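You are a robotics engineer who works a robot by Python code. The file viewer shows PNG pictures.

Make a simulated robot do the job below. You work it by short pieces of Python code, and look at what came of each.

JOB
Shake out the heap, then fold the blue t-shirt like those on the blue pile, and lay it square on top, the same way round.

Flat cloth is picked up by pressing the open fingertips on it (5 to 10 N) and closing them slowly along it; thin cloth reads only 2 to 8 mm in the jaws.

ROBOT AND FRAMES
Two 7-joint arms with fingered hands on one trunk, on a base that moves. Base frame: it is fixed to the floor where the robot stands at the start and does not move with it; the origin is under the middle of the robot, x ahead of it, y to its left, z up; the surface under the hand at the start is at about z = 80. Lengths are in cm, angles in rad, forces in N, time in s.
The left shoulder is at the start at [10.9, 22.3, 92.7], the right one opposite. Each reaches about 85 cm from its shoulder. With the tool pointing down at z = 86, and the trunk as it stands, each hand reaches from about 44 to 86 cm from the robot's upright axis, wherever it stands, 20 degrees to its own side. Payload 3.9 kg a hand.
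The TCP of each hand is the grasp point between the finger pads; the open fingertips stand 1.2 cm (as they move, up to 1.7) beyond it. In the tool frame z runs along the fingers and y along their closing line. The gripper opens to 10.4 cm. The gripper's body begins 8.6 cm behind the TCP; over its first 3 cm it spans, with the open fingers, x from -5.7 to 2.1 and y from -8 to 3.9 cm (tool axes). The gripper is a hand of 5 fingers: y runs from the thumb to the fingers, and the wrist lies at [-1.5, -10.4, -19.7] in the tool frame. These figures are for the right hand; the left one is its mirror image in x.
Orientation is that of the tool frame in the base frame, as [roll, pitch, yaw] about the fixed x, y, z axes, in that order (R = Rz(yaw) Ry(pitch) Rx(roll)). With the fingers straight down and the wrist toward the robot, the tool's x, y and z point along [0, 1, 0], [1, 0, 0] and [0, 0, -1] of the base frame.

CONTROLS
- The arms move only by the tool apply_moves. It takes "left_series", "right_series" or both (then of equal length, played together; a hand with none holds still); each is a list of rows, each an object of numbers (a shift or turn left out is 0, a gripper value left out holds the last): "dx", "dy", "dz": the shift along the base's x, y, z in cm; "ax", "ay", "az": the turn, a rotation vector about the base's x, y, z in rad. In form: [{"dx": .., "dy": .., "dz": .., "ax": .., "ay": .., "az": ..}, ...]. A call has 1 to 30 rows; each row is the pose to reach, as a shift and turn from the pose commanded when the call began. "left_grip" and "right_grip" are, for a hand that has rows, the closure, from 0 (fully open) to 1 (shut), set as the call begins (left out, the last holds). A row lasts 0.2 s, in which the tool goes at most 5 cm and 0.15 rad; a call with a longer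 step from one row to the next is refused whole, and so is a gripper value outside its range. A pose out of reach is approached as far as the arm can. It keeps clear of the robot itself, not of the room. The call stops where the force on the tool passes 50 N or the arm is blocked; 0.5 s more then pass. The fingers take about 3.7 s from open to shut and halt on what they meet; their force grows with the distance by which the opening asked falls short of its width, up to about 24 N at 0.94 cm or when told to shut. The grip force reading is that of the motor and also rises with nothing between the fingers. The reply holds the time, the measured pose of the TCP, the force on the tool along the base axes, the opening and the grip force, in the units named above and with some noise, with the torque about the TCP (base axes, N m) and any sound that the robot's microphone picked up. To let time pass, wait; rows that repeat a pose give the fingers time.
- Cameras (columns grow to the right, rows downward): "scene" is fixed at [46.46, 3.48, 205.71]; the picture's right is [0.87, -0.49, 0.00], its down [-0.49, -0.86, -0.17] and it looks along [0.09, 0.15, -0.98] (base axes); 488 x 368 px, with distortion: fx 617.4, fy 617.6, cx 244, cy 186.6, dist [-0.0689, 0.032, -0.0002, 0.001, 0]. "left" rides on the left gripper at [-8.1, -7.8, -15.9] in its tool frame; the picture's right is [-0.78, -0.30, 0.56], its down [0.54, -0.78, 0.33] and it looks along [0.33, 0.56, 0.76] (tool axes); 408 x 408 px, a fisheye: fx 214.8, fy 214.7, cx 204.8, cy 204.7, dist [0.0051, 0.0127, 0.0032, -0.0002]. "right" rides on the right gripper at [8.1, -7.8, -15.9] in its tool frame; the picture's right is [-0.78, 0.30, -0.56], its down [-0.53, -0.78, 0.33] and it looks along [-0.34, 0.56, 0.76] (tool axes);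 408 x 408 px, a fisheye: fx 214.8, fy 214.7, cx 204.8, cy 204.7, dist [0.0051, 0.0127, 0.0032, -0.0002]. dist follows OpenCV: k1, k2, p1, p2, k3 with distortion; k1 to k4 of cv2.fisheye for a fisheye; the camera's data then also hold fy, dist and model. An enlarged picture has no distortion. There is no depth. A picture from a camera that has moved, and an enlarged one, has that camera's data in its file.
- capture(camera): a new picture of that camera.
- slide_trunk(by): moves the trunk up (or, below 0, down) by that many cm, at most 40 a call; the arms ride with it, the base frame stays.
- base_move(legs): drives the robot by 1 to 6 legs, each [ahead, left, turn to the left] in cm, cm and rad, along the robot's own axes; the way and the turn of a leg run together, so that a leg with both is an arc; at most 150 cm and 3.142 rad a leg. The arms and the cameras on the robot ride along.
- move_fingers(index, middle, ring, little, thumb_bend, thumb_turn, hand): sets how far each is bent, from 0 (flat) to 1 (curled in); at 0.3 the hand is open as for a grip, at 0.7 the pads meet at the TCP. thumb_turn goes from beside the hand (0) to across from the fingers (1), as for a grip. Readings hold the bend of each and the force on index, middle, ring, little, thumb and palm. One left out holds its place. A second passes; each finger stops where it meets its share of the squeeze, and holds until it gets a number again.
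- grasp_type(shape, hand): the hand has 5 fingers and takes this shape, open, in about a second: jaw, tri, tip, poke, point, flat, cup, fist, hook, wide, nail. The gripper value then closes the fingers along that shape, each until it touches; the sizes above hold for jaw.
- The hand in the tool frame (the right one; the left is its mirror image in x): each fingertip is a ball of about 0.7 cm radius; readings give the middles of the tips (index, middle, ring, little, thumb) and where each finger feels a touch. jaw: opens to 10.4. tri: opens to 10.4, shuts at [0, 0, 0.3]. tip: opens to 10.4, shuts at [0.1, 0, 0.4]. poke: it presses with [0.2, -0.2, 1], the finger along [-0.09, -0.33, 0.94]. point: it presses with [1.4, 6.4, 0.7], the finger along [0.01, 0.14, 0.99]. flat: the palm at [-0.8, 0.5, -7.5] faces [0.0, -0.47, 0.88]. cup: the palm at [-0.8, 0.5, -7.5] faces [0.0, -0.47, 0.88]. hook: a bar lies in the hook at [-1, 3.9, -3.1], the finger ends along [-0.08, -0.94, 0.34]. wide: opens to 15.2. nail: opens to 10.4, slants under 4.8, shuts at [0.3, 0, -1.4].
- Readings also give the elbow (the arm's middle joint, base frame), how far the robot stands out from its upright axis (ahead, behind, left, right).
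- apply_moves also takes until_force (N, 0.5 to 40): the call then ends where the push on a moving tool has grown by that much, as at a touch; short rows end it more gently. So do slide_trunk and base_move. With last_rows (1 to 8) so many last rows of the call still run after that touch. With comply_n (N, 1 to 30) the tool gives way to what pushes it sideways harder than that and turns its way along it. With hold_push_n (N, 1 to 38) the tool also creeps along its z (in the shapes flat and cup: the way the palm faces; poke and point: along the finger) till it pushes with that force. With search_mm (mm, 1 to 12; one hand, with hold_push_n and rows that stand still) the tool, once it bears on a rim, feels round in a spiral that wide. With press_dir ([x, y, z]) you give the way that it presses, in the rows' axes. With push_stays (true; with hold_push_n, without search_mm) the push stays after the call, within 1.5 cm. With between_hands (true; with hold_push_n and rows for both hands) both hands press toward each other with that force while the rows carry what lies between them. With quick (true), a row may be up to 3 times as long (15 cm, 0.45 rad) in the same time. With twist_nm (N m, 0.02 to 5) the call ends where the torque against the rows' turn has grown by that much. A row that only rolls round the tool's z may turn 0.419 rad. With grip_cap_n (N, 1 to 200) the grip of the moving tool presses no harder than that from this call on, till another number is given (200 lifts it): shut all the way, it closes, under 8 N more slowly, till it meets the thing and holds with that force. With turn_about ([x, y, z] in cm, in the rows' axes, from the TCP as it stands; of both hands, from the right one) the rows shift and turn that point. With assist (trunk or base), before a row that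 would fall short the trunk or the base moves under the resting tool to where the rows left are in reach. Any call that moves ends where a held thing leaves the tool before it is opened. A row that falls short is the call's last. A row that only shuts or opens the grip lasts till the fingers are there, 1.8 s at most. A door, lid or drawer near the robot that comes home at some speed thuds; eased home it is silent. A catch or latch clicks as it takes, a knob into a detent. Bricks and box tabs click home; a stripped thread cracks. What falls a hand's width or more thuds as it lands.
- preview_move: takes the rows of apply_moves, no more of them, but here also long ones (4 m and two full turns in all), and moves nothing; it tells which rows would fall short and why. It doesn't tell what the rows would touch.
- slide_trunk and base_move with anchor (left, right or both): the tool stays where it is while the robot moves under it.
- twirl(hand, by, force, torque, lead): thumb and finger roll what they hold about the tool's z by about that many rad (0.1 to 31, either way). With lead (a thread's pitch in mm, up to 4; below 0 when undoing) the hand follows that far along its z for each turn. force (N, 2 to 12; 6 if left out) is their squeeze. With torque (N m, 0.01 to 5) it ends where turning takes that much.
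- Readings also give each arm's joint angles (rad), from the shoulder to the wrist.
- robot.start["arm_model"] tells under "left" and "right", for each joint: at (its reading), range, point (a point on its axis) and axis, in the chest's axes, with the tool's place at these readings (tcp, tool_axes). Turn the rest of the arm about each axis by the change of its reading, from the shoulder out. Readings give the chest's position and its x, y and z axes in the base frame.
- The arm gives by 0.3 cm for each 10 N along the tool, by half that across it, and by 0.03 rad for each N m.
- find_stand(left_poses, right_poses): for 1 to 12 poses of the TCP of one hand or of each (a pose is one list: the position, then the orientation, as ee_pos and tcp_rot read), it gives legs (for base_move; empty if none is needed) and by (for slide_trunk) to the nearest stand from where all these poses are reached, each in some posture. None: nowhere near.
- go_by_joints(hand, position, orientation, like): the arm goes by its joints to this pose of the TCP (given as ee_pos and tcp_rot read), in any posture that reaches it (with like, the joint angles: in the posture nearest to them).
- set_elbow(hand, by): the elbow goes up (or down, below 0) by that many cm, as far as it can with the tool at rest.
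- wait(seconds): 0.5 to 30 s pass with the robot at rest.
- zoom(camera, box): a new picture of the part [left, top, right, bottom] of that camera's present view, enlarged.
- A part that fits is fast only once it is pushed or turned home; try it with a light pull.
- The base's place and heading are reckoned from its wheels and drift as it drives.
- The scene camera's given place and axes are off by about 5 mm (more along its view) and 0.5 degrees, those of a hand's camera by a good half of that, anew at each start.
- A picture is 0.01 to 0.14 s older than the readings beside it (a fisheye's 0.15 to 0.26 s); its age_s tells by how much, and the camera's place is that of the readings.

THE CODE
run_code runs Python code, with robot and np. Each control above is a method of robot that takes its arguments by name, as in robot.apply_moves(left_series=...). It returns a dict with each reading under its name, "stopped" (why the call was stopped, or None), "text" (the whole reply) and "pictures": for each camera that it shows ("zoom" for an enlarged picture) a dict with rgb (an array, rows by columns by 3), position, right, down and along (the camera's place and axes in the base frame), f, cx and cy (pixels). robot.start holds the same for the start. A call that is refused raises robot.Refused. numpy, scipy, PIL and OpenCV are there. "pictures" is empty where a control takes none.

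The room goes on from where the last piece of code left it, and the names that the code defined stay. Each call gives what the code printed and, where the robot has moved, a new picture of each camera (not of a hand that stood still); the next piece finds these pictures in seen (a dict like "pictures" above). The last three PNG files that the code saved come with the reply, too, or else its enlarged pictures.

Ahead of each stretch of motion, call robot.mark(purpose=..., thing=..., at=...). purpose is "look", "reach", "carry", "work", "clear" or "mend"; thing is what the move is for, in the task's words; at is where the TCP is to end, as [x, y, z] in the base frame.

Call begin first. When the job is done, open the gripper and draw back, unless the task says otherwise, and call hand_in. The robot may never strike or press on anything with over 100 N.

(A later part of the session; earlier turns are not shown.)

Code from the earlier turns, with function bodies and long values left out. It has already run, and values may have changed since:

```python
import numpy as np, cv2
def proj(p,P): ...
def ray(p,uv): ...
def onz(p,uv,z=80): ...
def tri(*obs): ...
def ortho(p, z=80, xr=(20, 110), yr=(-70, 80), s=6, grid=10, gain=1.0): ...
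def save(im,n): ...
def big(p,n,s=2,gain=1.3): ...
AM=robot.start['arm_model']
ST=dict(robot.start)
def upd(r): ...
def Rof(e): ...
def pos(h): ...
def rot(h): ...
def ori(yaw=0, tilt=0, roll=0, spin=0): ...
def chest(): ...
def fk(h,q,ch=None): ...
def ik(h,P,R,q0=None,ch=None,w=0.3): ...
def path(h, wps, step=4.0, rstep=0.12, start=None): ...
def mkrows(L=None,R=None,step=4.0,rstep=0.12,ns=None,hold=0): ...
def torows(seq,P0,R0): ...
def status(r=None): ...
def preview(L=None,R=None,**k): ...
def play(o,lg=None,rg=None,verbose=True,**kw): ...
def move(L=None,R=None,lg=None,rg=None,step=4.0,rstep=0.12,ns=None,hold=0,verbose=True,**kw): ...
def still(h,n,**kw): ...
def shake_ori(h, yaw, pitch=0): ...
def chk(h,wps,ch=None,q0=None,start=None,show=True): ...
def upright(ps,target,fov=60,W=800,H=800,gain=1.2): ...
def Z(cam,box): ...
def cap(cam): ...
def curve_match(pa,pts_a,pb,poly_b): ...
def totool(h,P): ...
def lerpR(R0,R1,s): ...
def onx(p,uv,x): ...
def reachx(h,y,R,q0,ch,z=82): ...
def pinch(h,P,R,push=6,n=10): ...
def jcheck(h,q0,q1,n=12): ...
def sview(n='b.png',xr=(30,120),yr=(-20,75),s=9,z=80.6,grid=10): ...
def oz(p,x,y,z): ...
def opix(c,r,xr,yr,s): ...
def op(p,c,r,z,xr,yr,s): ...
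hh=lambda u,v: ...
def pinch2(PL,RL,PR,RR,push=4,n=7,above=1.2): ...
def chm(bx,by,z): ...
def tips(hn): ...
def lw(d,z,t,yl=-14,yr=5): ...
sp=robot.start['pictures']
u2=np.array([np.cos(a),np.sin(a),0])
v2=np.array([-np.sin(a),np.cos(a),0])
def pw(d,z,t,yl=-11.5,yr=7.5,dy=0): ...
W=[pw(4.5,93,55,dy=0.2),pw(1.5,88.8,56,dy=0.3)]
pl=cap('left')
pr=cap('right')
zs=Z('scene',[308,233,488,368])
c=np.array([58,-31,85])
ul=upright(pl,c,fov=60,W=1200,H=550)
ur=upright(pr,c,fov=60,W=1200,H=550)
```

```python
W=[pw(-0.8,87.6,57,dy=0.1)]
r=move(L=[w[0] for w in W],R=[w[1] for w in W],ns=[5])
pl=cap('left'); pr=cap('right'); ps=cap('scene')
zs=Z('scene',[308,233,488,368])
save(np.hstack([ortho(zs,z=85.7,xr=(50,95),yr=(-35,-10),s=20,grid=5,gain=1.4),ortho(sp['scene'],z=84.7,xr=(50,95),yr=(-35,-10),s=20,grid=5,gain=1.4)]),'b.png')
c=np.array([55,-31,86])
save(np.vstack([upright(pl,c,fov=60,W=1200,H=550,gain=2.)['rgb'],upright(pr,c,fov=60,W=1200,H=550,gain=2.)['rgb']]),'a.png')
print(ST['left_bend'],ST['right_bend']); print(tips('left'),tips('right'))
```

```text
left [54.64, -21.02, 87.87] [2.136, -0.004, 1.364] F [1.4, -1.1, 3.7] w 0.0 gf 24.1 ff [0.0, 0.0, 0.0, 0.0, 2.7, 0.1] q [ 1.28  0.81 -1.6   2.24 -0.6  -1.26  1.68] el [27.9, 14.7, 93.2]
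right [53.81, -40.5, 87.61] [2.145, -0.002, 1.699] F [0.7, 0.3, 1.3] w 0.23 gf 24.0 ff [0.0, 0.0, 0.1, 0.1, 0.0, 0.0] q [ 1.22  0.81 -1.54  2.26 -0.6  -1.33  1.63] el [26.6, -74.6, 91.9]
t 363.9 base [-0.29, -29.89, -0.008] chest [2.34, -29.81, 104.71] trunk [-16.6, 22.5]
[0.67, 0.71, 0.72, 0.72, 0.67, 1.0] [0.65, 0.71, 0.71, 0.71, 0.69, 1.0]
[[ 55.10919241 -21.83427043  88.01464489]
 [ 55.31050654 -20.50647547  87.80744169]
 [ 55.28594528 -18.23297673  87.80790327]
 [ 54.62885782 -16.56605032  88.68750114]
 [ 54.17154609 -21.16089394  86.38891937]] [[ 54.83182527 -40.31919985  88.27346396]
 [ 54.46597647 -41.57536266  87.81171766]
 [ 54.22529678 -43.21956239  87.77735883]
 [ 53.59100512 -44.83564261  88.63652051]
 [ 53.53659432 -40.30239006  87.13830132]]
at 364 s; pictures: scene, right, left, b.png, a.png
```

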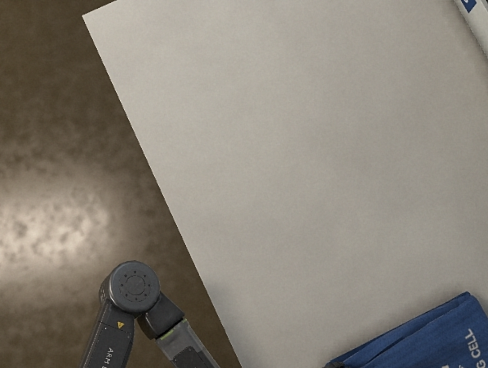

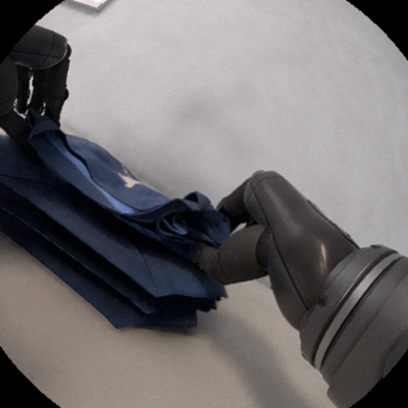

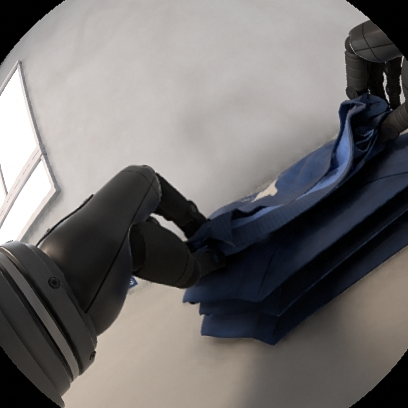

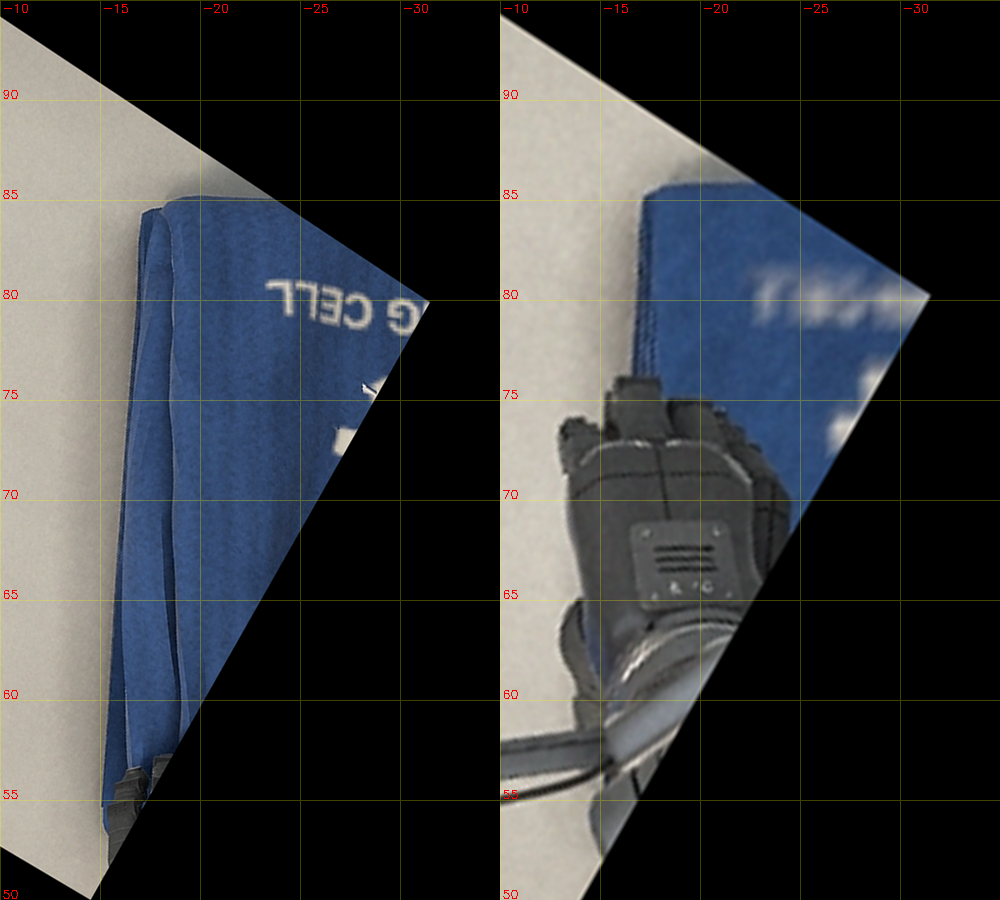

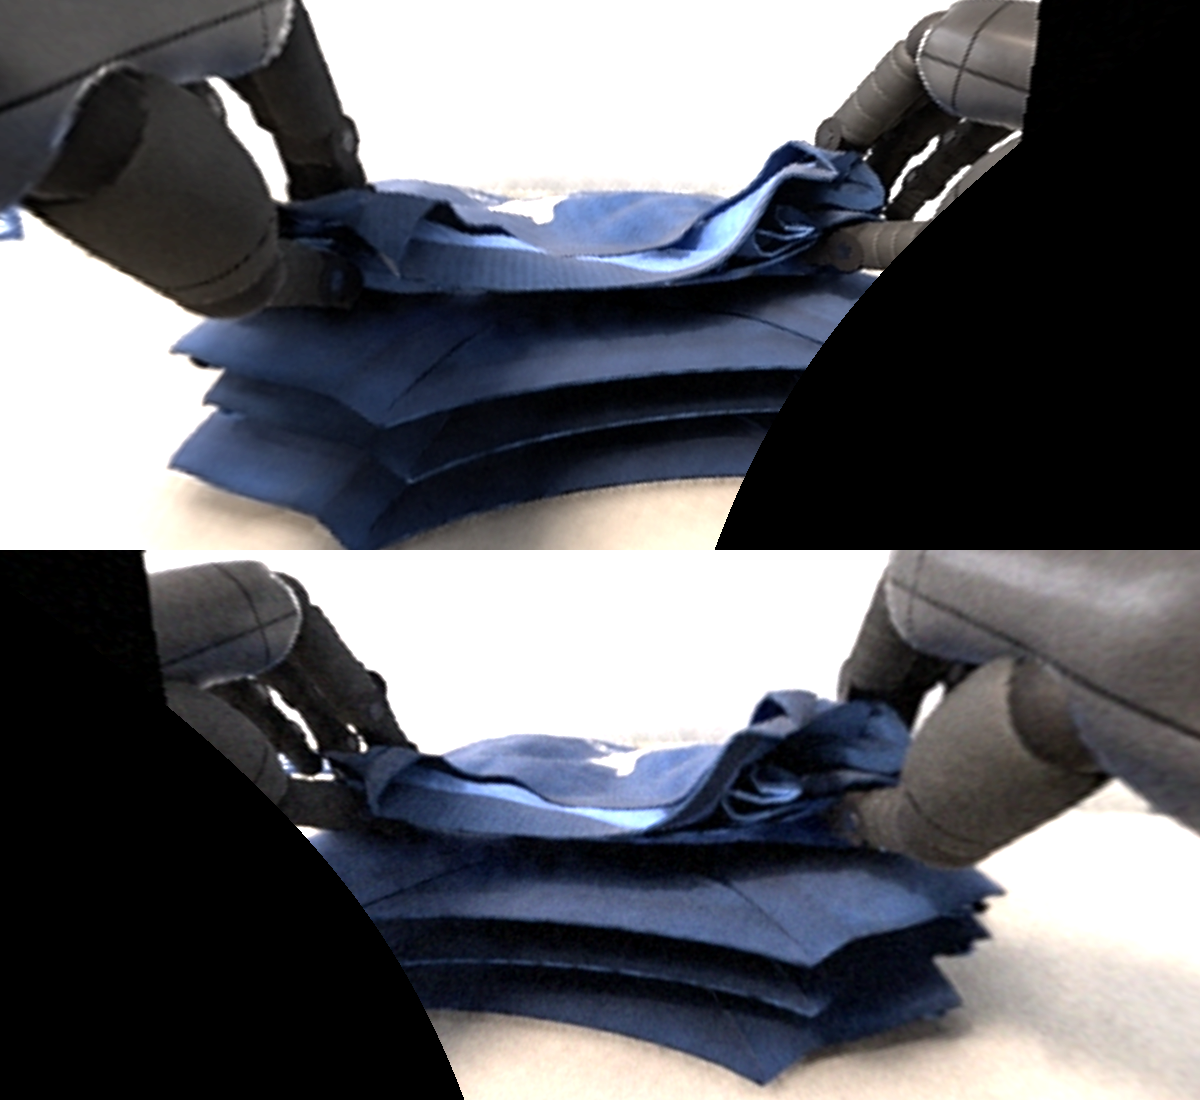

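```python
robot.mark(purpose='clear',thing='folded blue t-shirt',at=[44,-30.5,92])
r=upd(robot.move_fingers(index=0.35,middle=0.35,ring=0.35,little=0.35,thumb_bend=0.68,hand='left'))
r=upd(robot.move_fingers(index=0.35,middle=0.35,ring=0.35,little=0.35,thumb_bend=0.68,hand='right')); status(r)
pl=cap('left'); pr=cap('right')
save(np.vstack([upright(pl,c,fov=60,W=1200,H=550,gain=2.)['rgb'],upright(pr,c,fov=60,W=1200,H=550,gain=2.)['rgb']]),'a.png')
print(ST['left_bend'],ST['right_bend']); print(tips('left'),tips('right'))
```

```text
left [54.62, -21.02, 87.62] [2.143, -0.005, 1.363] F [1.0, -1.1, -0.7] w 4.58 gf 0.0 ff [0.0, 0.1, 0.0, 0.1, 0.0, 0.0] q [ 1.28  0.81 -1.6   2.23 -0.59 -1.26  1.68] el [27.9, 14.7, 93.2]
right [53.81, -40.46, 87.6] [2.147, -0.002, 1.699] F [-0.5, 0.6, 1.1] w 4.33 gf 0.0 ff [0.0, 0.0, 0.0, 0.1, 0.1, 0.1] q [ 1.22  0.81 -1.54  2.26 -0.6  -1.33  1.63] el [26.6, -74.6, 91.9]
t 367.4 base [-0.29, -29.89, -0.008] chest [2.37, -29.8, 104.71] trunk [-16.6, 22.5]
[0.35, 0.35, 0.35, 0.38, 0.68, 1.0] [0.36, 0.42, 0.43, 0.39, 0.69, 1.0]
[[ 57.5029305  -22.27264992  91.80690576]
 [ 57.90272933 -20.64994247  91.75512341]
 [ 58.00561785 -18.84411163  92.11759954]
 [ 56.93122411 -17.2408317   92.6933352 ]
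 [ 54.22777417 -20.800571    86.86216769]] [[ 56.767906   -39.45146977  91.56216593]
 [ 56.74042022 -41.20788577  90.80404498]
 [ 56.69831778 -42.78661002  90.9949825 ]
 [ 55.73089809 -44.51765688  92.56996692]
 [ 53.57119585 -40.73129797  86.8696097 ]]
at 368 s; pictures: scene, right, left, a.png
```

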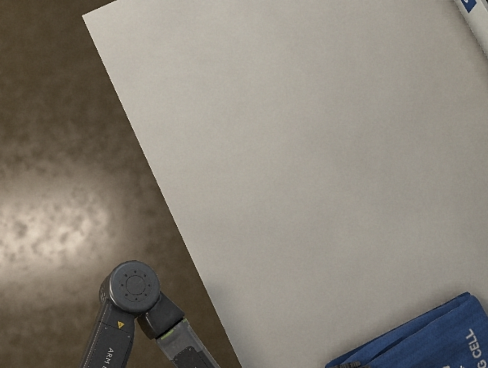

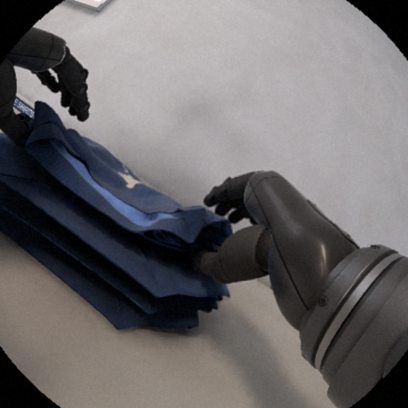

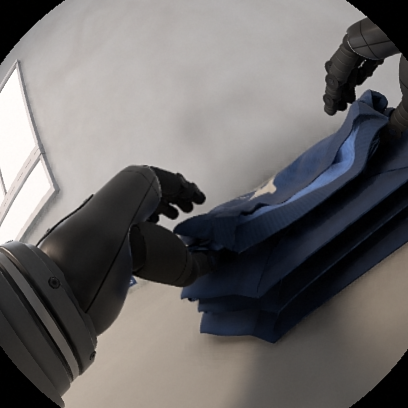

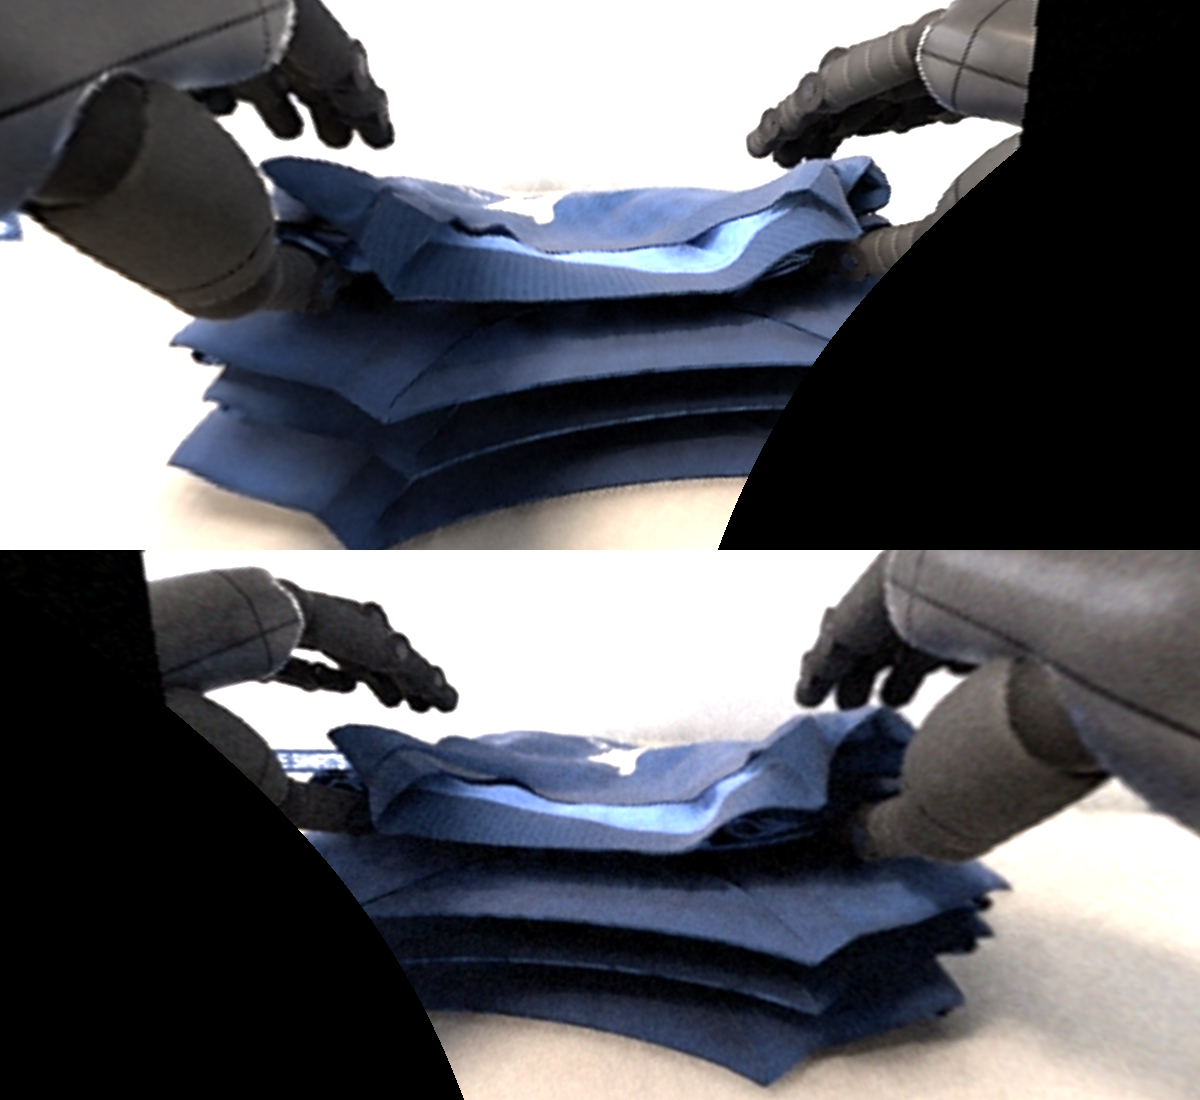

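```python
PL=pos('left').copy(); PR=pos('right').copy()
WL=[(PL-u2*2.5+v2*0.3+[0,0,0.3],ori(-11.5,57)),(PL-u2*7.5+v2*2.0+[0,0,0.6],ori(-13,55))]
WR=[(PR-u2*2.5-v2*0.3+[0,0,0.3],ori(7.5,57)),(PR-u2*7.5-v2*2.0+[0,0,0.6],ori(9,55))]
chk('left',WL); chk('right',WR); print(AM['left']['range'],AM['right']['range'])
print(preview(L=WL,R=WR))
```

```text
left 0 q [ 1.26  0.84 -1.61  2.31 -0.6  -1.31  1.66] err 0.0 0.0 elbow [27. 15. 93.] wrist [ 31. -15.  90.]
left 1 q [ 1.23  0.96 -1.64  2.48 -0.63 -1.34  1.64] err 0.1 0.0 elbow [24. 18. 94.] wrist [ 26. -12.  91.]
right 0 q [ 1.2   0.83 -1.56  2.34 -0.62 -1.38  1.61] err 0.0 0.0 elbow [ 26. -75.  92.] wrist [ 29. -45.  90.]
right 1 q [ 1.14  0.92 -1.58  2.48 -0.66 -1.41  1.59] err 0.8 0.01 elbow [ 23. -77.  92.] wrist [ 25. -47.  90.]
[[-1.15192, 2.96706], [-0.40143, 2.56563], [-2.56563, 2.56563], [0.03491, 2.51327], [-2.86234, 2.86234], [-2.00713, 2.00713], [-3.00197, 3.00197]] [[-1.15192, 2.96706], [-0.40143, 2.56563], [-2.56563, 2.56563], [0.03491, 2.51327], [-2.86234, 2.86234], [-2.00713, 2.00713], [-3.00197, 3.00197]]
preview 3 rows: right hand would fall short: row 3 (row 3: joint 4 at its end (1 is at the shoulder); short by 0.3 cm and 0.0 rad; the last pose is in reach with the trunk moved by 5.0 cm; with assist the robot looks for a place from which the rows are in reach)
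left fingertips at the last pose, as now bent (base frame): [[50.3, -20.0, 92.2], [50.7, -18.4, 92.2], [50.8, -16.6, 92.5], [49.6, -15.0, 93.2], [46.9, -18.4, 87.3]]
right fingertips at the last pose, as now bent (base frame): [[49.5, -41.0, 92.3], [49.7, -42.7, 92.2], [49.6, -44.4, 92.4], [48.5, -46.2, 93.3], [46.0, -42.4, 87.4]]
None
at 368 s; pictures: scene
```

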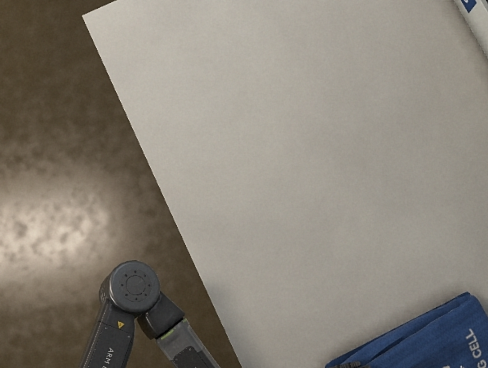

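```python
WL=[(PL-u2*2.5+v2*0.3+[0,0,0.3],ori(-11.5,57)),(PL-u2*6.3+v2*2.0+[0,0,0.6],ori(-13,55))]
WR=[(PR-u2*2.5-v2*0.3+[0,0,0.3],ori(7.5,57)),(PR-u2*6.3-v2*2.0+[0,0,0.6],ori(9,55))]
r=move(L=WL,R=WR,ns=[4,4])
pl=cap('left'); pr=cap('right')
save(np.vstack([upright(pl,c,fov=55,W=1200,H=550,gain=2.)['rgb'],upright(pr,c,fov=55,W=1200,H=550,gain=2.)['rgb']]),'a.png')
zs=Z('scene',[308,233,488,368])
save(np.hstack([ortho(zs,z=85.7,xr=(50,95),yr=(-35,-10),s=20,grid=5,gain=1.4),ortho(sp['scene'],z=84.7,xr=(50,95),yr=(-35,-10),s=20,grid=5,gain=1.4)]),'b.png')
```

```text
left [48.38, -18.78, 88.21] [2.176, 0.004, 1.345] F [0.6, -1.0, -0.9] w 4.81 gf 0.0 ff [0.0, 0.0, 0.1, 0.0, 0.0, 0.1] q [ 1.24  0.94 -1.63  2.46 -0.61 -1.32  1.65] el [24.6, 17.7, 93.9]
right [47.41, -42.24, 88.2] [2.182, -0.001, 1.729] F [-0.2, 0.2, -0.3] w 4.79 gf 0.0 ff [0.1, 0.0, 0.0, 0.0, 0.0, 0.0] q [ 1.18  0.93 -1.58  2.49 -0.62 -1.4   1.59] el [23.49, -77.4, 92.6]
t 370.1 base [-0.29, -29.89, -0.008] chest [2.32, -29.81, 104.73] trunk [-16.6, 22.5]
at 370 s; pictures: scene, right, left, a.png, b.png
```

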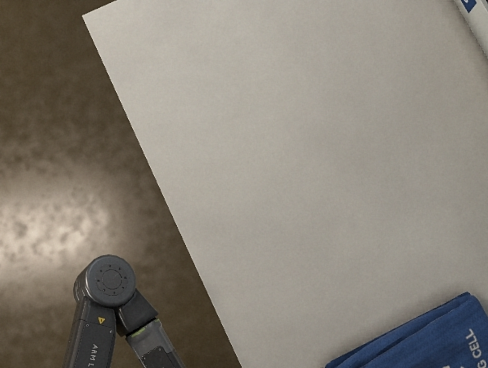

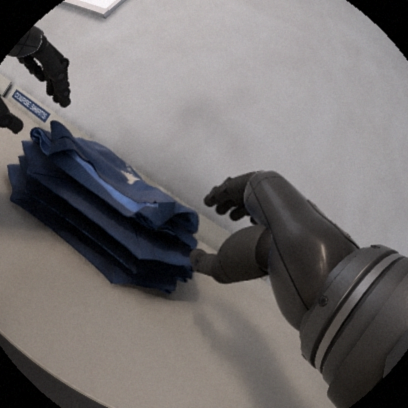

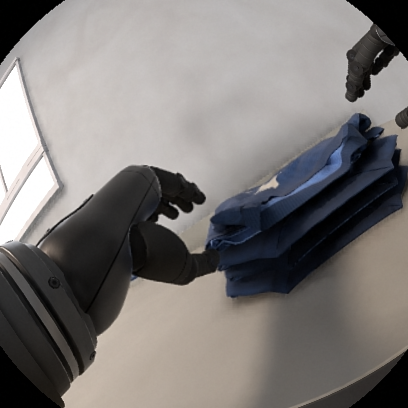

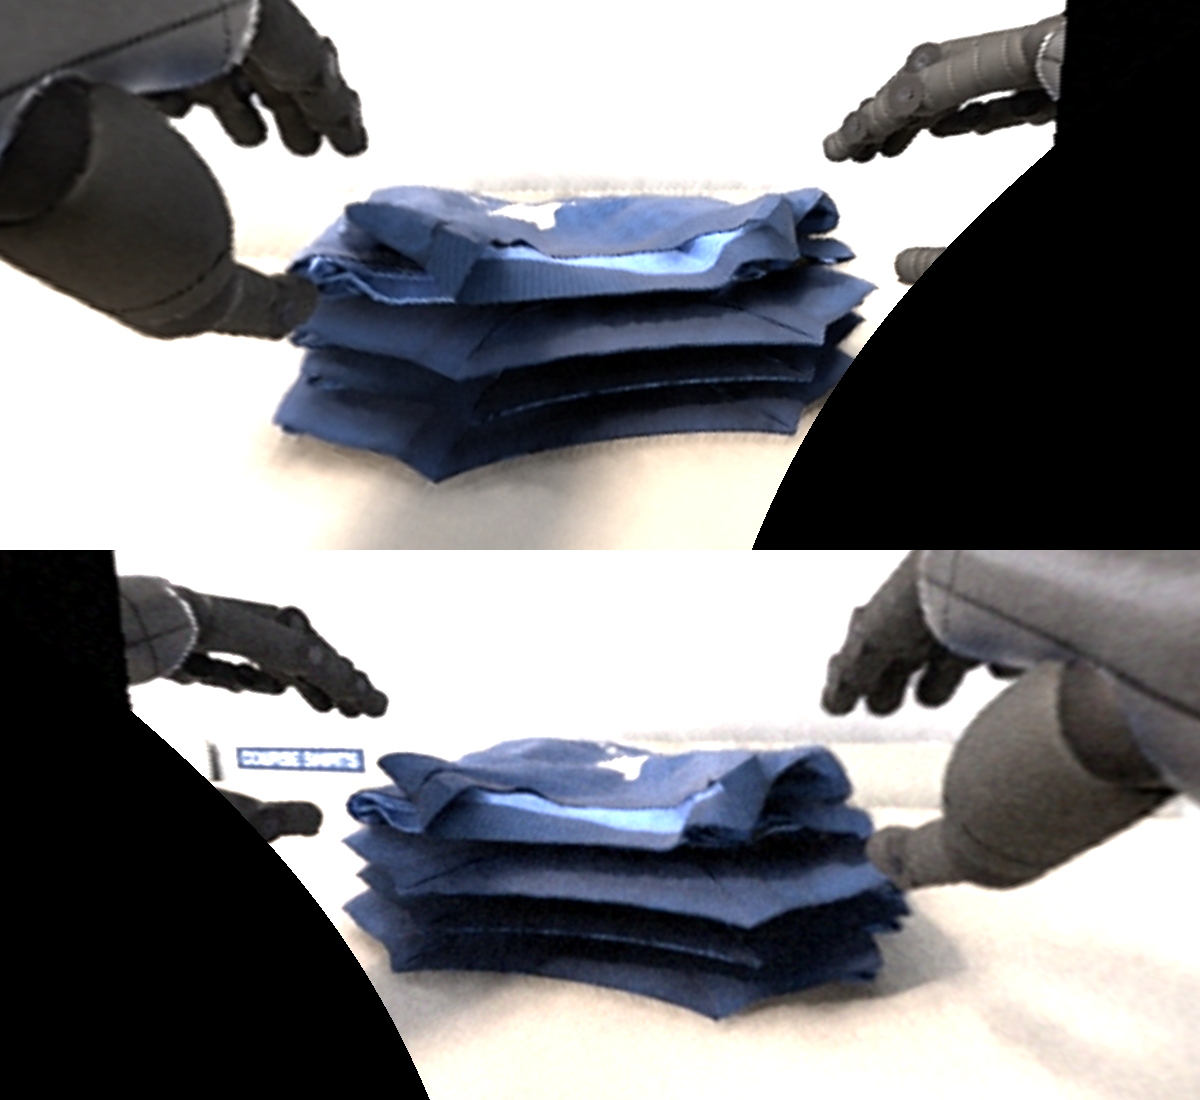

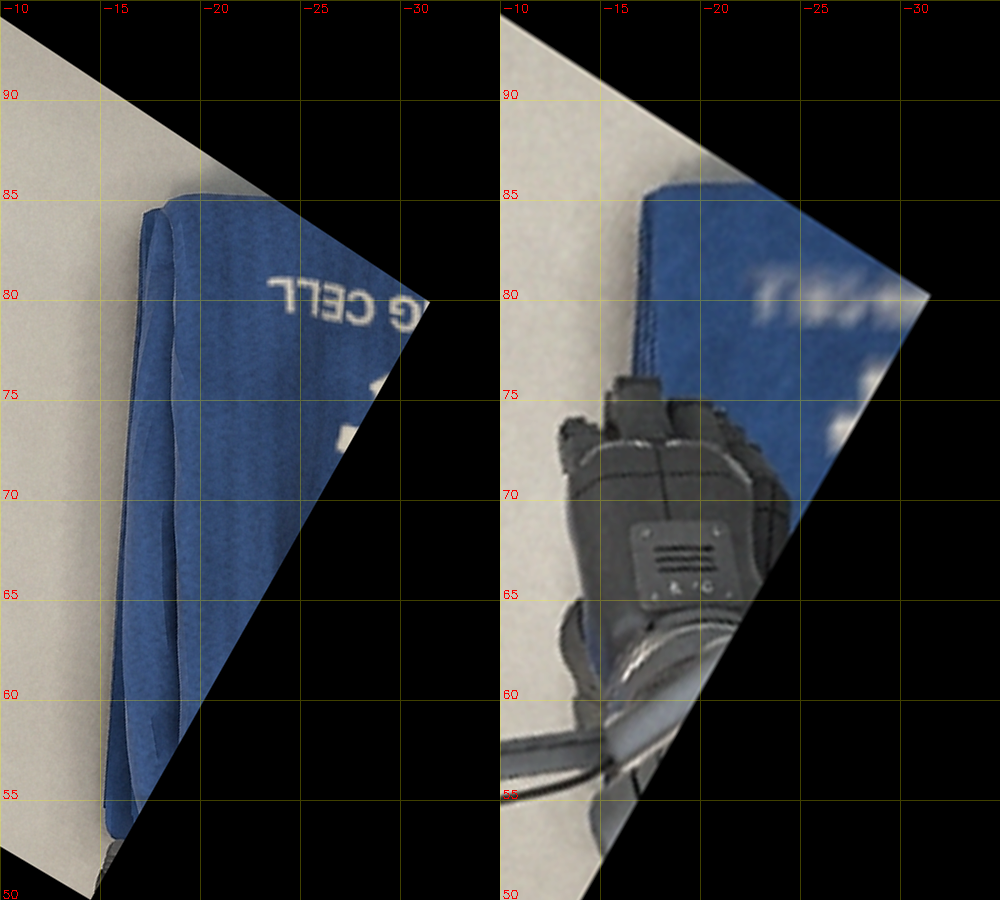

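```python
robot.mark(purpose='clear',thing='folded blue t-shirt on the blue pile',at=[52,-31,110])
WL=[([48.6,-17.5,96],ori(-13,47)),([53,-14,110],ori(-15,12))]
WR=[([47.8,-43.5,96],ori(9,47)),([52,-47.5,110],ori(11,12))]
chk('left',WL); chk('right',WR); preview(L=WL,R=WR)
```

```text
left 0 q [ 1.54  0.99 -1.45  2.48  0.03 -1.26  1.48] err 2.0 0.01 elbow [ 25.  19. 100.] wrist [ 30. -11. 102.]
left 1 q [ 2.07  0.83 -1.2   1.87  1.34 -1.49  0.8 ] err 0.6 0.01 elbow [ 28.  15. 112.] wrist [ 40.  -9. 127.]
right 0 q [ 1.43  0.94 -1.33  2.48  0.02 -1.36  1.4 ] err 2.8 0.01 elbow [ 26. -78.  98.] wrist [ 30. -48. 102.]
right 1 q [ 1.96  0.81 -1.04  1.91  1.27 -1.62  0.83] err 1.4 0.02 elbow [ 29. -75. 110.] wrist [ 38. -52. 127.]
preview 8 rows: left hand would fall short: row 1, 2, 3, 4, 5 (row 1: joint 4 at its end (1 is at the shoulder); short by 1.1 cm and 0.017 rad; another posture of the arm reaches the last pose; with assist the robot looks for a place from which the rows are in reach)
right hand would fall short: row 1, 2, 3, 4, 5, 6, 7, 8 (row 1: joint 4 at its end (1 is at the shoulder); short by 2.9 cm and 0.052 rad; another posture of the arm reaches the last pose; with assist the robot looks for a place from which the rows are in reach)
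left fingertips at the last pose, as now bent (base frame): [[57.9, -15.9, 110.6], [58.3, -14.3, 110.6], [58.8, -12.6, 111.1], [58.6, -11.2, 112.6], [52.2, -13.6, 109.5]]
right fingertips at the last pose, as now bent (base frame): [[57.1, -45.9, 110.7], [57.3, -47.6, 110.7], [57.6, -49.1, 111.1], [57.5, -50.8, 112.6], [51.2, -47.8, 109.5]]
at 370 s; pictures: scene
```

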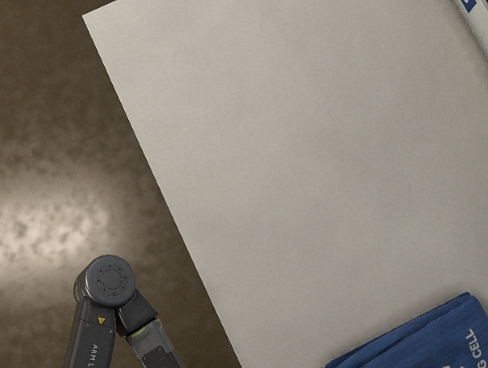

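```python
WL=[([49.5,-17,93],ori(-13,38)),([55,-14.5,103],ori(-14,22)),([58,-13.5,111],ori(-15,12))]
WR=[([49,-44,93],ori(9,38)),([54.5,-47,103],ori(10,22)),([57,-48.5,111],ori(11,12))]
chk('left',WL); chk('right',WR)
o=mkrows(WL,WR,ns=[4,4,3])
pv=robot.preview_move(**{h+'_series':torows(s,pos(h),rot(h)) for h,s in o.items()}); print(pv['text'][:400])
if 'fall short' not in pv['text'] or 'no row' in pv['text'].lower():
    r=move(L=WL,R=WR,ns=[4,4,3],lg=0.0,rg=0.0)
    pl=cap('left'); pr=cap('right')
    save(np.hstack([ortho(pl,z=87,xr=(40,95),yr=(-55,-8),s=14,gain=1.4),ortho(pr,z=87,xr=(40,95),yr=(-55,-8),s=14,gain=1.4)]),'a.png')
```

```text
left 0 q [ 1.57  1.01 -1.47  2.48  0.2  -1.27  1.44] err 0.6 0.0 elbow [ 25.  19. 101.] wrist [ 30. -11. 102.]
left 1 q [ 1.91  0.93 -1.3   2.08  1.02 -1.25  0.98] err 0.0 0.0 elbow [ 27.  17. 108.] wrist [ 39.  -9. 117.]
left 2 q [ 2.08  0.76 -1.25  1.67  1.33 -1.42  0.67] err 0.0 0.0 elbow [ 30.  13. 113.] wrist [ 45.  -8. 128.]
right 0 q [ 1.47  0.97 -1.35  2.48  0.19 -1.36  1.39] err 1.3 0.01 elbow [ 25. -78.  99.] wrist [ 30. -49. 102.]
right 1 q [ 1.8   0.92 -1.16  2.1   0.97 -1.37  0.98] err 0.0 0.0 elbow [ 27. -77. 106.] wrist [ 38. -51. 117.]
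right 2 q [ 1.99  0.76 -1.11  1.71  1.25 -1.54  0.7 ] err 0.0 0.0 elbow [ 30. -74. 111.] wrist [ 43. -53. 128.]
right hand would fall short: row 1, 2, 3, 4, 5 (row 1: joint 4 at its end (1 is at the shoulder); short by 0.3 cm and 0.017 rad; another posture of the arm reaches the last pose; with assist the robot looks for a place from which the rows are in reach)
left fingertips at the last pose, as now bent (base frame): [[62.9, -15.4, 111.6], [63.3, -13.8, 111.6], [63.8, -12.1, 112.1], [63.6, -10.7, 113.6]
at 370 s; pictures: scene
```

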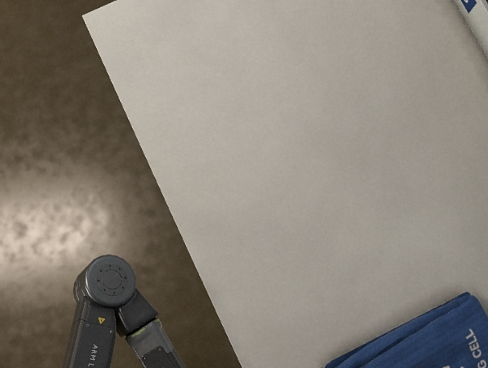

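```python
WL=[([51,-14.5,93],ori(-15,37)),([56,-12.5,103],ori(-16,22)),([58,-12.5,111],ori(-16,12))]
WR=[([50.7,-47.5,93],ori(12,36)),([55.5,-49.5,103],ori(12,22)),([57,-49.5,111],ori(12,12))]
o=mkrows(WL,WR,ns=[4,4,3])
pv=robot.preview_move(**{h+'_series':torows(s,pos(h),rot(h)) for h,s in o.items()}); print(pv['text'][:300])
if 'would fall short' not in pv['text']:
    r=move(L=WL,R=WR,ns=[4,4,3],lg=0.0,rg=0.0)
    pl=cap('left'); pr=cap('right')
    save(np.hstack([ortho(pl,z=87,xr=(40,95),yr=(-55,-8),s=14,gain=1.4),ortho(pr,z=87,xr=(40,95),yr=(-55,-8),s=14,gain=1.4)]),'a.png')
```

```text
every row is in reach
left fingertips at the last pose, as now bent (base frame): [[62.8, -14.5, 111.6], [63.3, -12.9, 111.6], [63.8, -11.2, 112.1], [63.7, -9.8, 113.6], [57.2, -12.1, 110.5]]
right fingertips at the last pose, as now bent (base frame): [[62.1, -47.8, 111.7], [62.3, -49.5, 111.7], [6
left [58.07, -12.42, 110.83] [2.937, -0.002, 1.29] F [0.2, -0.4, -0.5] w 9.54 gf 0.1 ff [0.0, 0.1, 0.0, 0.0, 0.0, 0.0] q [ 2.14  0.8  -1.33  1.67  1.4  -1.37  0.65] el [28.7, 14.4, 113.8]
right [57.01, -49.45, 111.02] [2.934, 0.005, 1.784] F [0.1, 0.3, -0.1] w 10.36 gf 0.0 ff [0.0, 0.1, 0.0, 0.0, 0.0, 0.0] q [ 2.1   0.82 -1.26  1.71  1.35 -1.44  0.68] el [27.8, -75.0, 112.9]
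t 373.4 base [-0.29, -29.89, -0.008] chest [2.41, -29.81, 104.8] trunk [-16.6, 22.5]
at 375 s; pictures: scene, right, left, a.png
```

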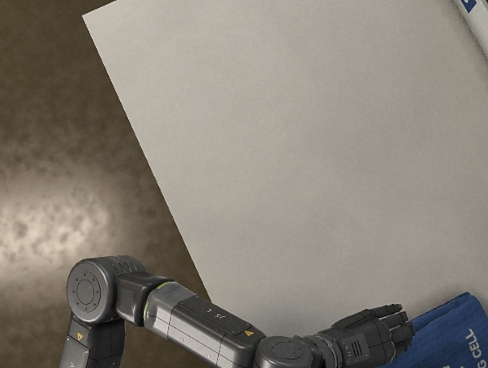

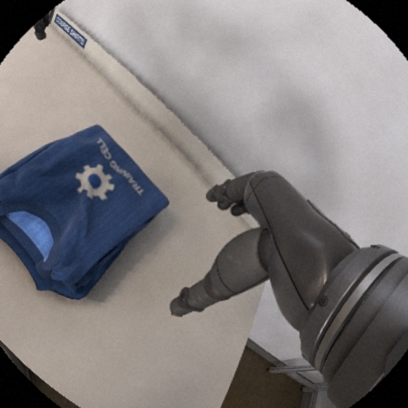

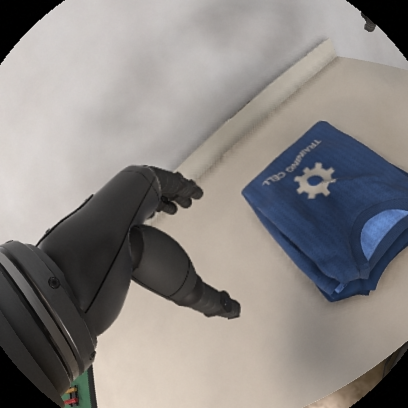

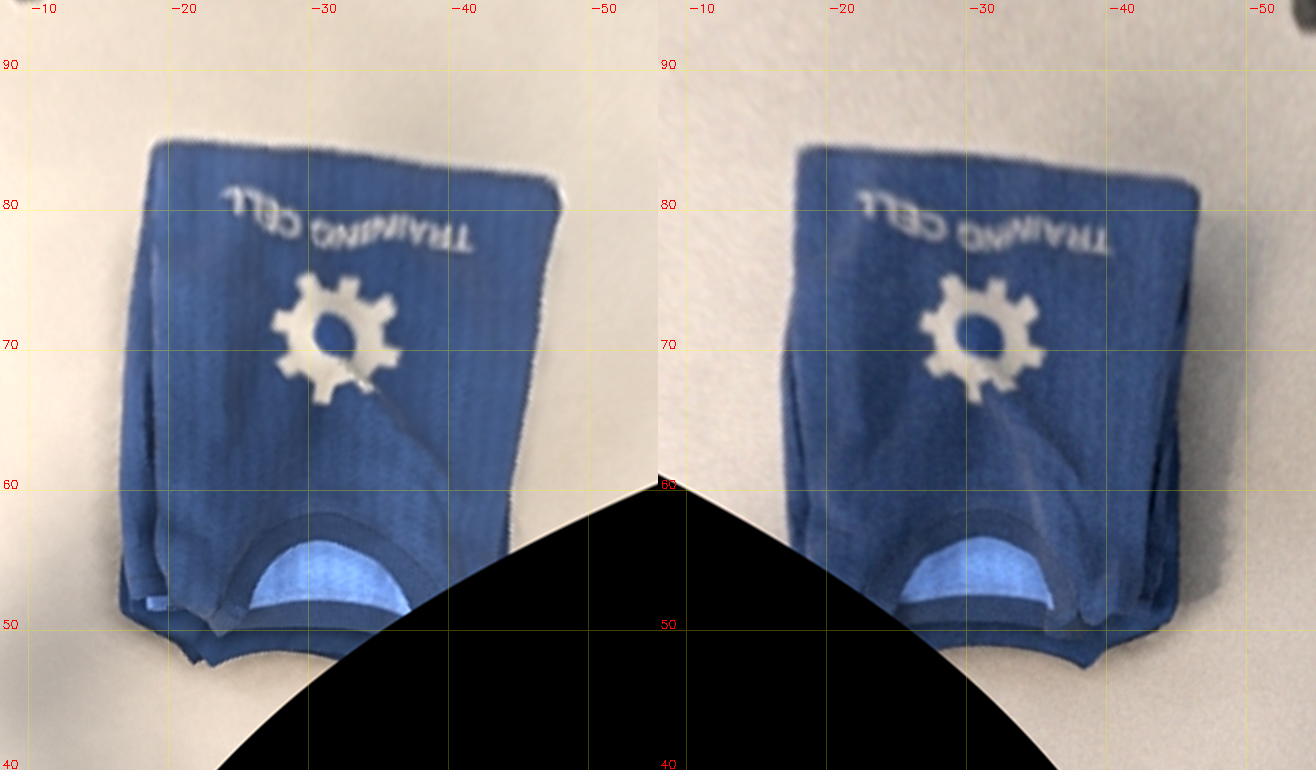

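```python
zl=Z('left',[225,110,408,310]); zr=Z('right',[0,110,185,310])
save(np.hstack([cv2.resize(np.clip(p['rgb']*1.4,0,255).astype(np.uint8),None,fx=2,fy=2,interpolation=cv2.INTER_CUBIC) for p in (zl,zr)]),'b.png')
oL=ortho(zl,z=87.5,xr=(44,90),yr=(-52,-12),s=18,gain=1.5,grid=5); oR=ortho(zr,z=87.5,xr=(44,90),yr=(-52,-12),s=18,gain=1.5,grid=5)
save(np.hstack([oL,oR]),'a.png')
```

```text
at 377 s; pictures: b.png, a.png
```

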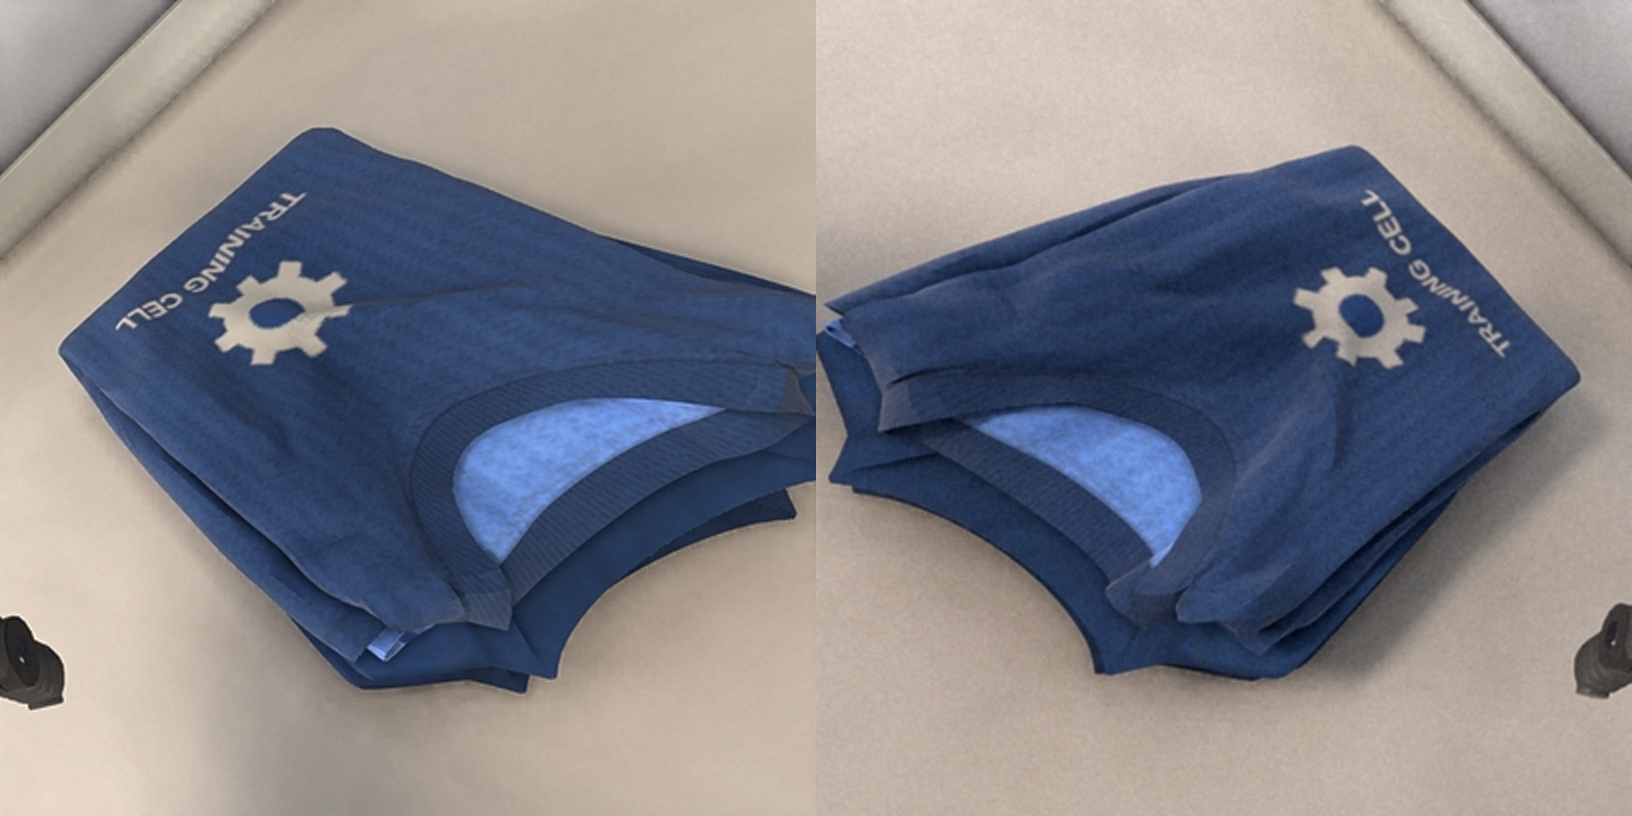

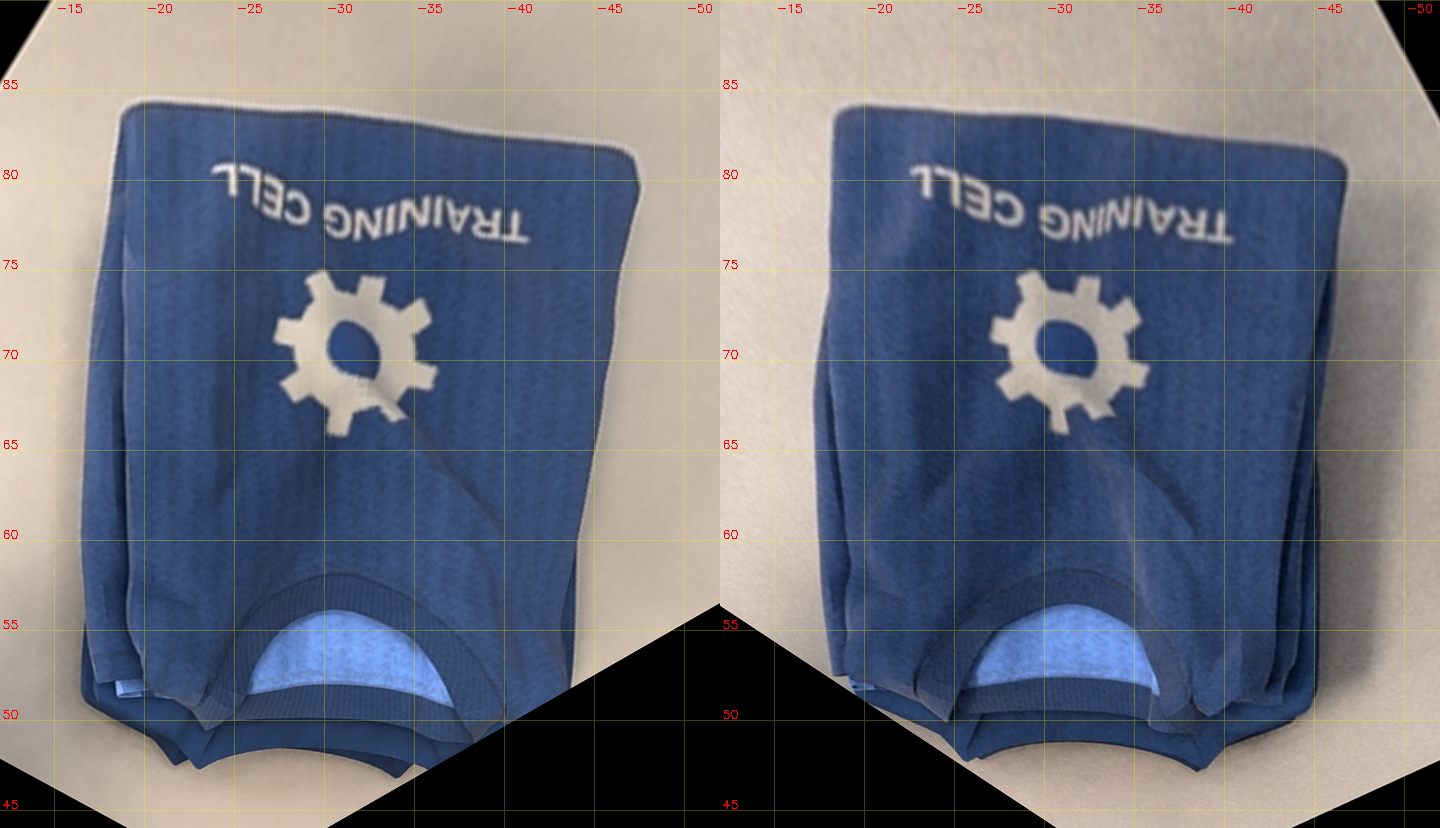

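```python
def T(a,b): return tri((zl,(a[0]/2,a[1]/2)),(zr,((b[0]-816)/2,b[1]/2)))
pts={'gear':((277,312),(1362,316)),'T':((303,195),(1508,355)),'L':((117,327),(1365,193)),'collar low':((460,458),(1193,470)),'neck L':((510,626),(882,428)),'neck R':((812,415),(1125,617)),'far L':((62,348),(1356,148)),'far R':((322,130),(1580,378)),'pile neck L':((555,678),(830,483))}
for k,(a_,b_) in pts.items(): print(k,T(a_,b_))
# dense plane sweep
zs_=np.arange(84,92,0.25); best=None
cs=[]
for z in zs_:
    A=cv2.cvtColor(ortho(zl,z=z,xr=(46,88),yr=(-50,-14),s=10,grid=0),cv2.COLOR_RGB2GRAY).astype(np.float32)
    B=cv2.cvtColor(ortho(zr,z=z,xr=(46,88),yr=(-50,-14),s=10,grid=0),cv2.COLOR_RGB2GRAY).astype(np.float32)
    g=lambda x,s: cv2.GaussianBlur(x,(0,0),s)
    A=g(A,1.5)-g(A,10); B=g(B,1.5)-g(B,10)
    cs.append(g(A*B,14)/np.sqrt(g(A*A,14)*g(B*B,14)+1e-3))
cs=np.array(cs); H=zs_[cs.argmax(0)]
np.set_printoptions(linewidth=200); print(H[40:390:30,40:330:30].round(1)); print(cs.max(0)[40:390:30,40:330:30].round(1))
im=ortho(zr,z=87.3,xr=(44,90),yr=(-52,-12),s=18,gain=1.5,grid=5)
P=np.array([(84.7,-19.2),(83.2,-46.0),(51.8,-45.0),(48.5,-38.0),(48.9,-23.4),(52.5,-17.4)])+[-0.3,0.45]
cv2.polylines(im,[np.array([[(-12-y)*18,(90-x)*18] for x,y in P]).astype(np.int32)],True,(255,60,60),1); save(im,'a.png')
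```

```text
gear (array([ 70.07, -31.56,  88.03]), [0.07, 0.07])
T (array([ 76.31, -40.78,  88.11]), [0.19, 0.19])
L (array([ 78.81, -23.64,  89.09]), [0.16, 0.16])
collar low (array([ 58.  , -31.63,  80.09]), [0.07, 0.07])
neck L (array([ 49.89, -23.9 ,  86.22]), [0.31, 0.31])
neck R (array([ 48.88, -37.64,  88.72]), [0.21, 0.21])
far L (array([ 82.7 , -19.25,  88.27]), [0.06, 0.06])
far R (array([ 79.87, -46.71,  88.15]), [0.24, 0.24])
pile neck L (array([ 47.75, -23.7 ,  83.21]), [0.28, 0.28])
[[87.8 87.8 90.2 90.5 90.  89.5 89.  88.5 88.5 88.2]
 [87.8 87.8 91.5 91.8 91.8 90.  89.2 89.5 89.5 88.5]
 [87.2 87.2 89.2 89.  88.  91.8 88.8 88.5 88.5 88.5]
 [86.8 86.8 89.2 88.2 88.  87.8 88.8 88.5 88.5 87.8]
 [86.8 87.  87.8 88.  88.2 88.  88.2 88.2 87.8 87.8]
 [87.  84.5 88.  88.  88.  88.  88.  88.2 87.8 87.8]
 [86.5 88.2 88.8 87.8 87.5 88.2 88.2 88.5 87.5 87.5]
 [86.2 87.8 88.5 88.  87.5 88.  89.  89.  86.8 86.2]
 [86.  87.5 88.5 86.5 86.8 85.  89.5 89.2 86.2 85.8]
 [86.2 87.5 88.2 87.5 87.2 85.2 86.5 87.5 88.  85.5]
 [87.5 87.5 87.2 87.5 87.8 86.2 87.5 87.8 86.2 85.2]
 [86.8 86.8 87.  87.5 90.  84.8 87.5 90.  85.8 90.8]]
[[0.9 0.8 0.9 0.9 0.9 1.  1.  1.  0.9 0.9]
 [0.9 0.8 0.9 0.9 0.9 1.  1.  1.  1.  0.9]
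 [0.9 0.6 0.8 0.6 0.8 0.9 0.9 0.9 0.9 0.9]
 [0.8 0.5 0.8 0.9 0.9 0.9 0.9 0.9 0.8 0.8]
 [0.8 0.5 0.9 0.9 0.9 0.9 0.9 0.8 0.6 0.9]
 [0.7 0.4 0.8 1.  0.9 0.9 1.  0.9 0.7 0.8]
 [0.5 0.6 0.7 0.9 0.9 0.7 0.9 0.6 0.6 0.8]
 [0.6 0.5 0.8 0.7 0.8 0.5 0.7 0.5 0.4 0.6]
 [0.6 0.6 0.6 0.6 0.8 0.7 0.6 0.3 0.3 0.7]
 [0.4 0.6 0.7 0.9 0.8 0.8 0.6 0.1 0.3 0.5]
 [0.1 0.3 0.6 0.8 0.7 0.7 0.6 0.2 0.1 0.2]
 [0.4 0.3 0.1 0.6 0.7 0.4 0.4 0.3 0.3 0.3]]
at 377 s; pictures: a.png
```

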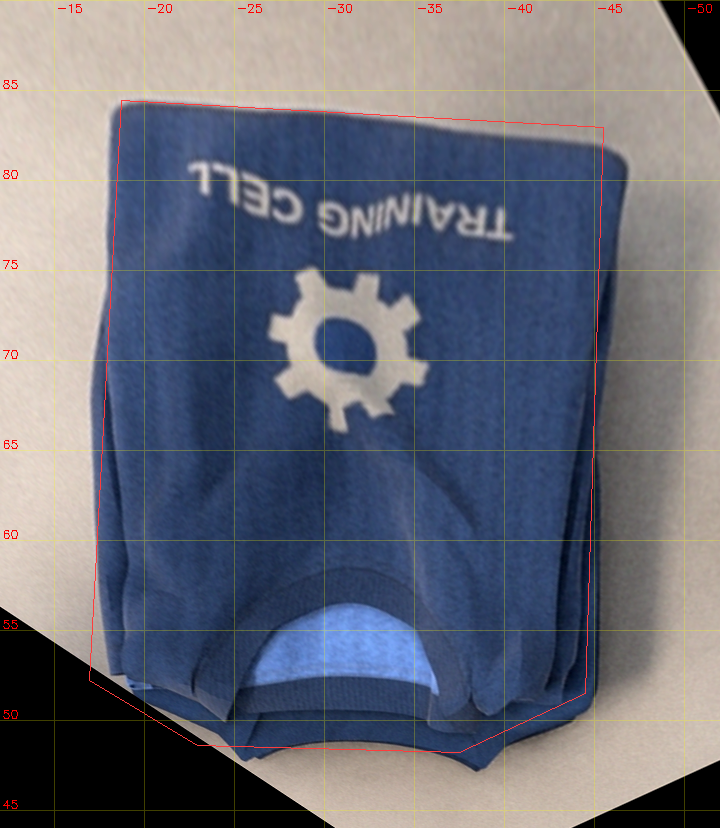

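Request:
hand_in()

```text
Handed in.
```

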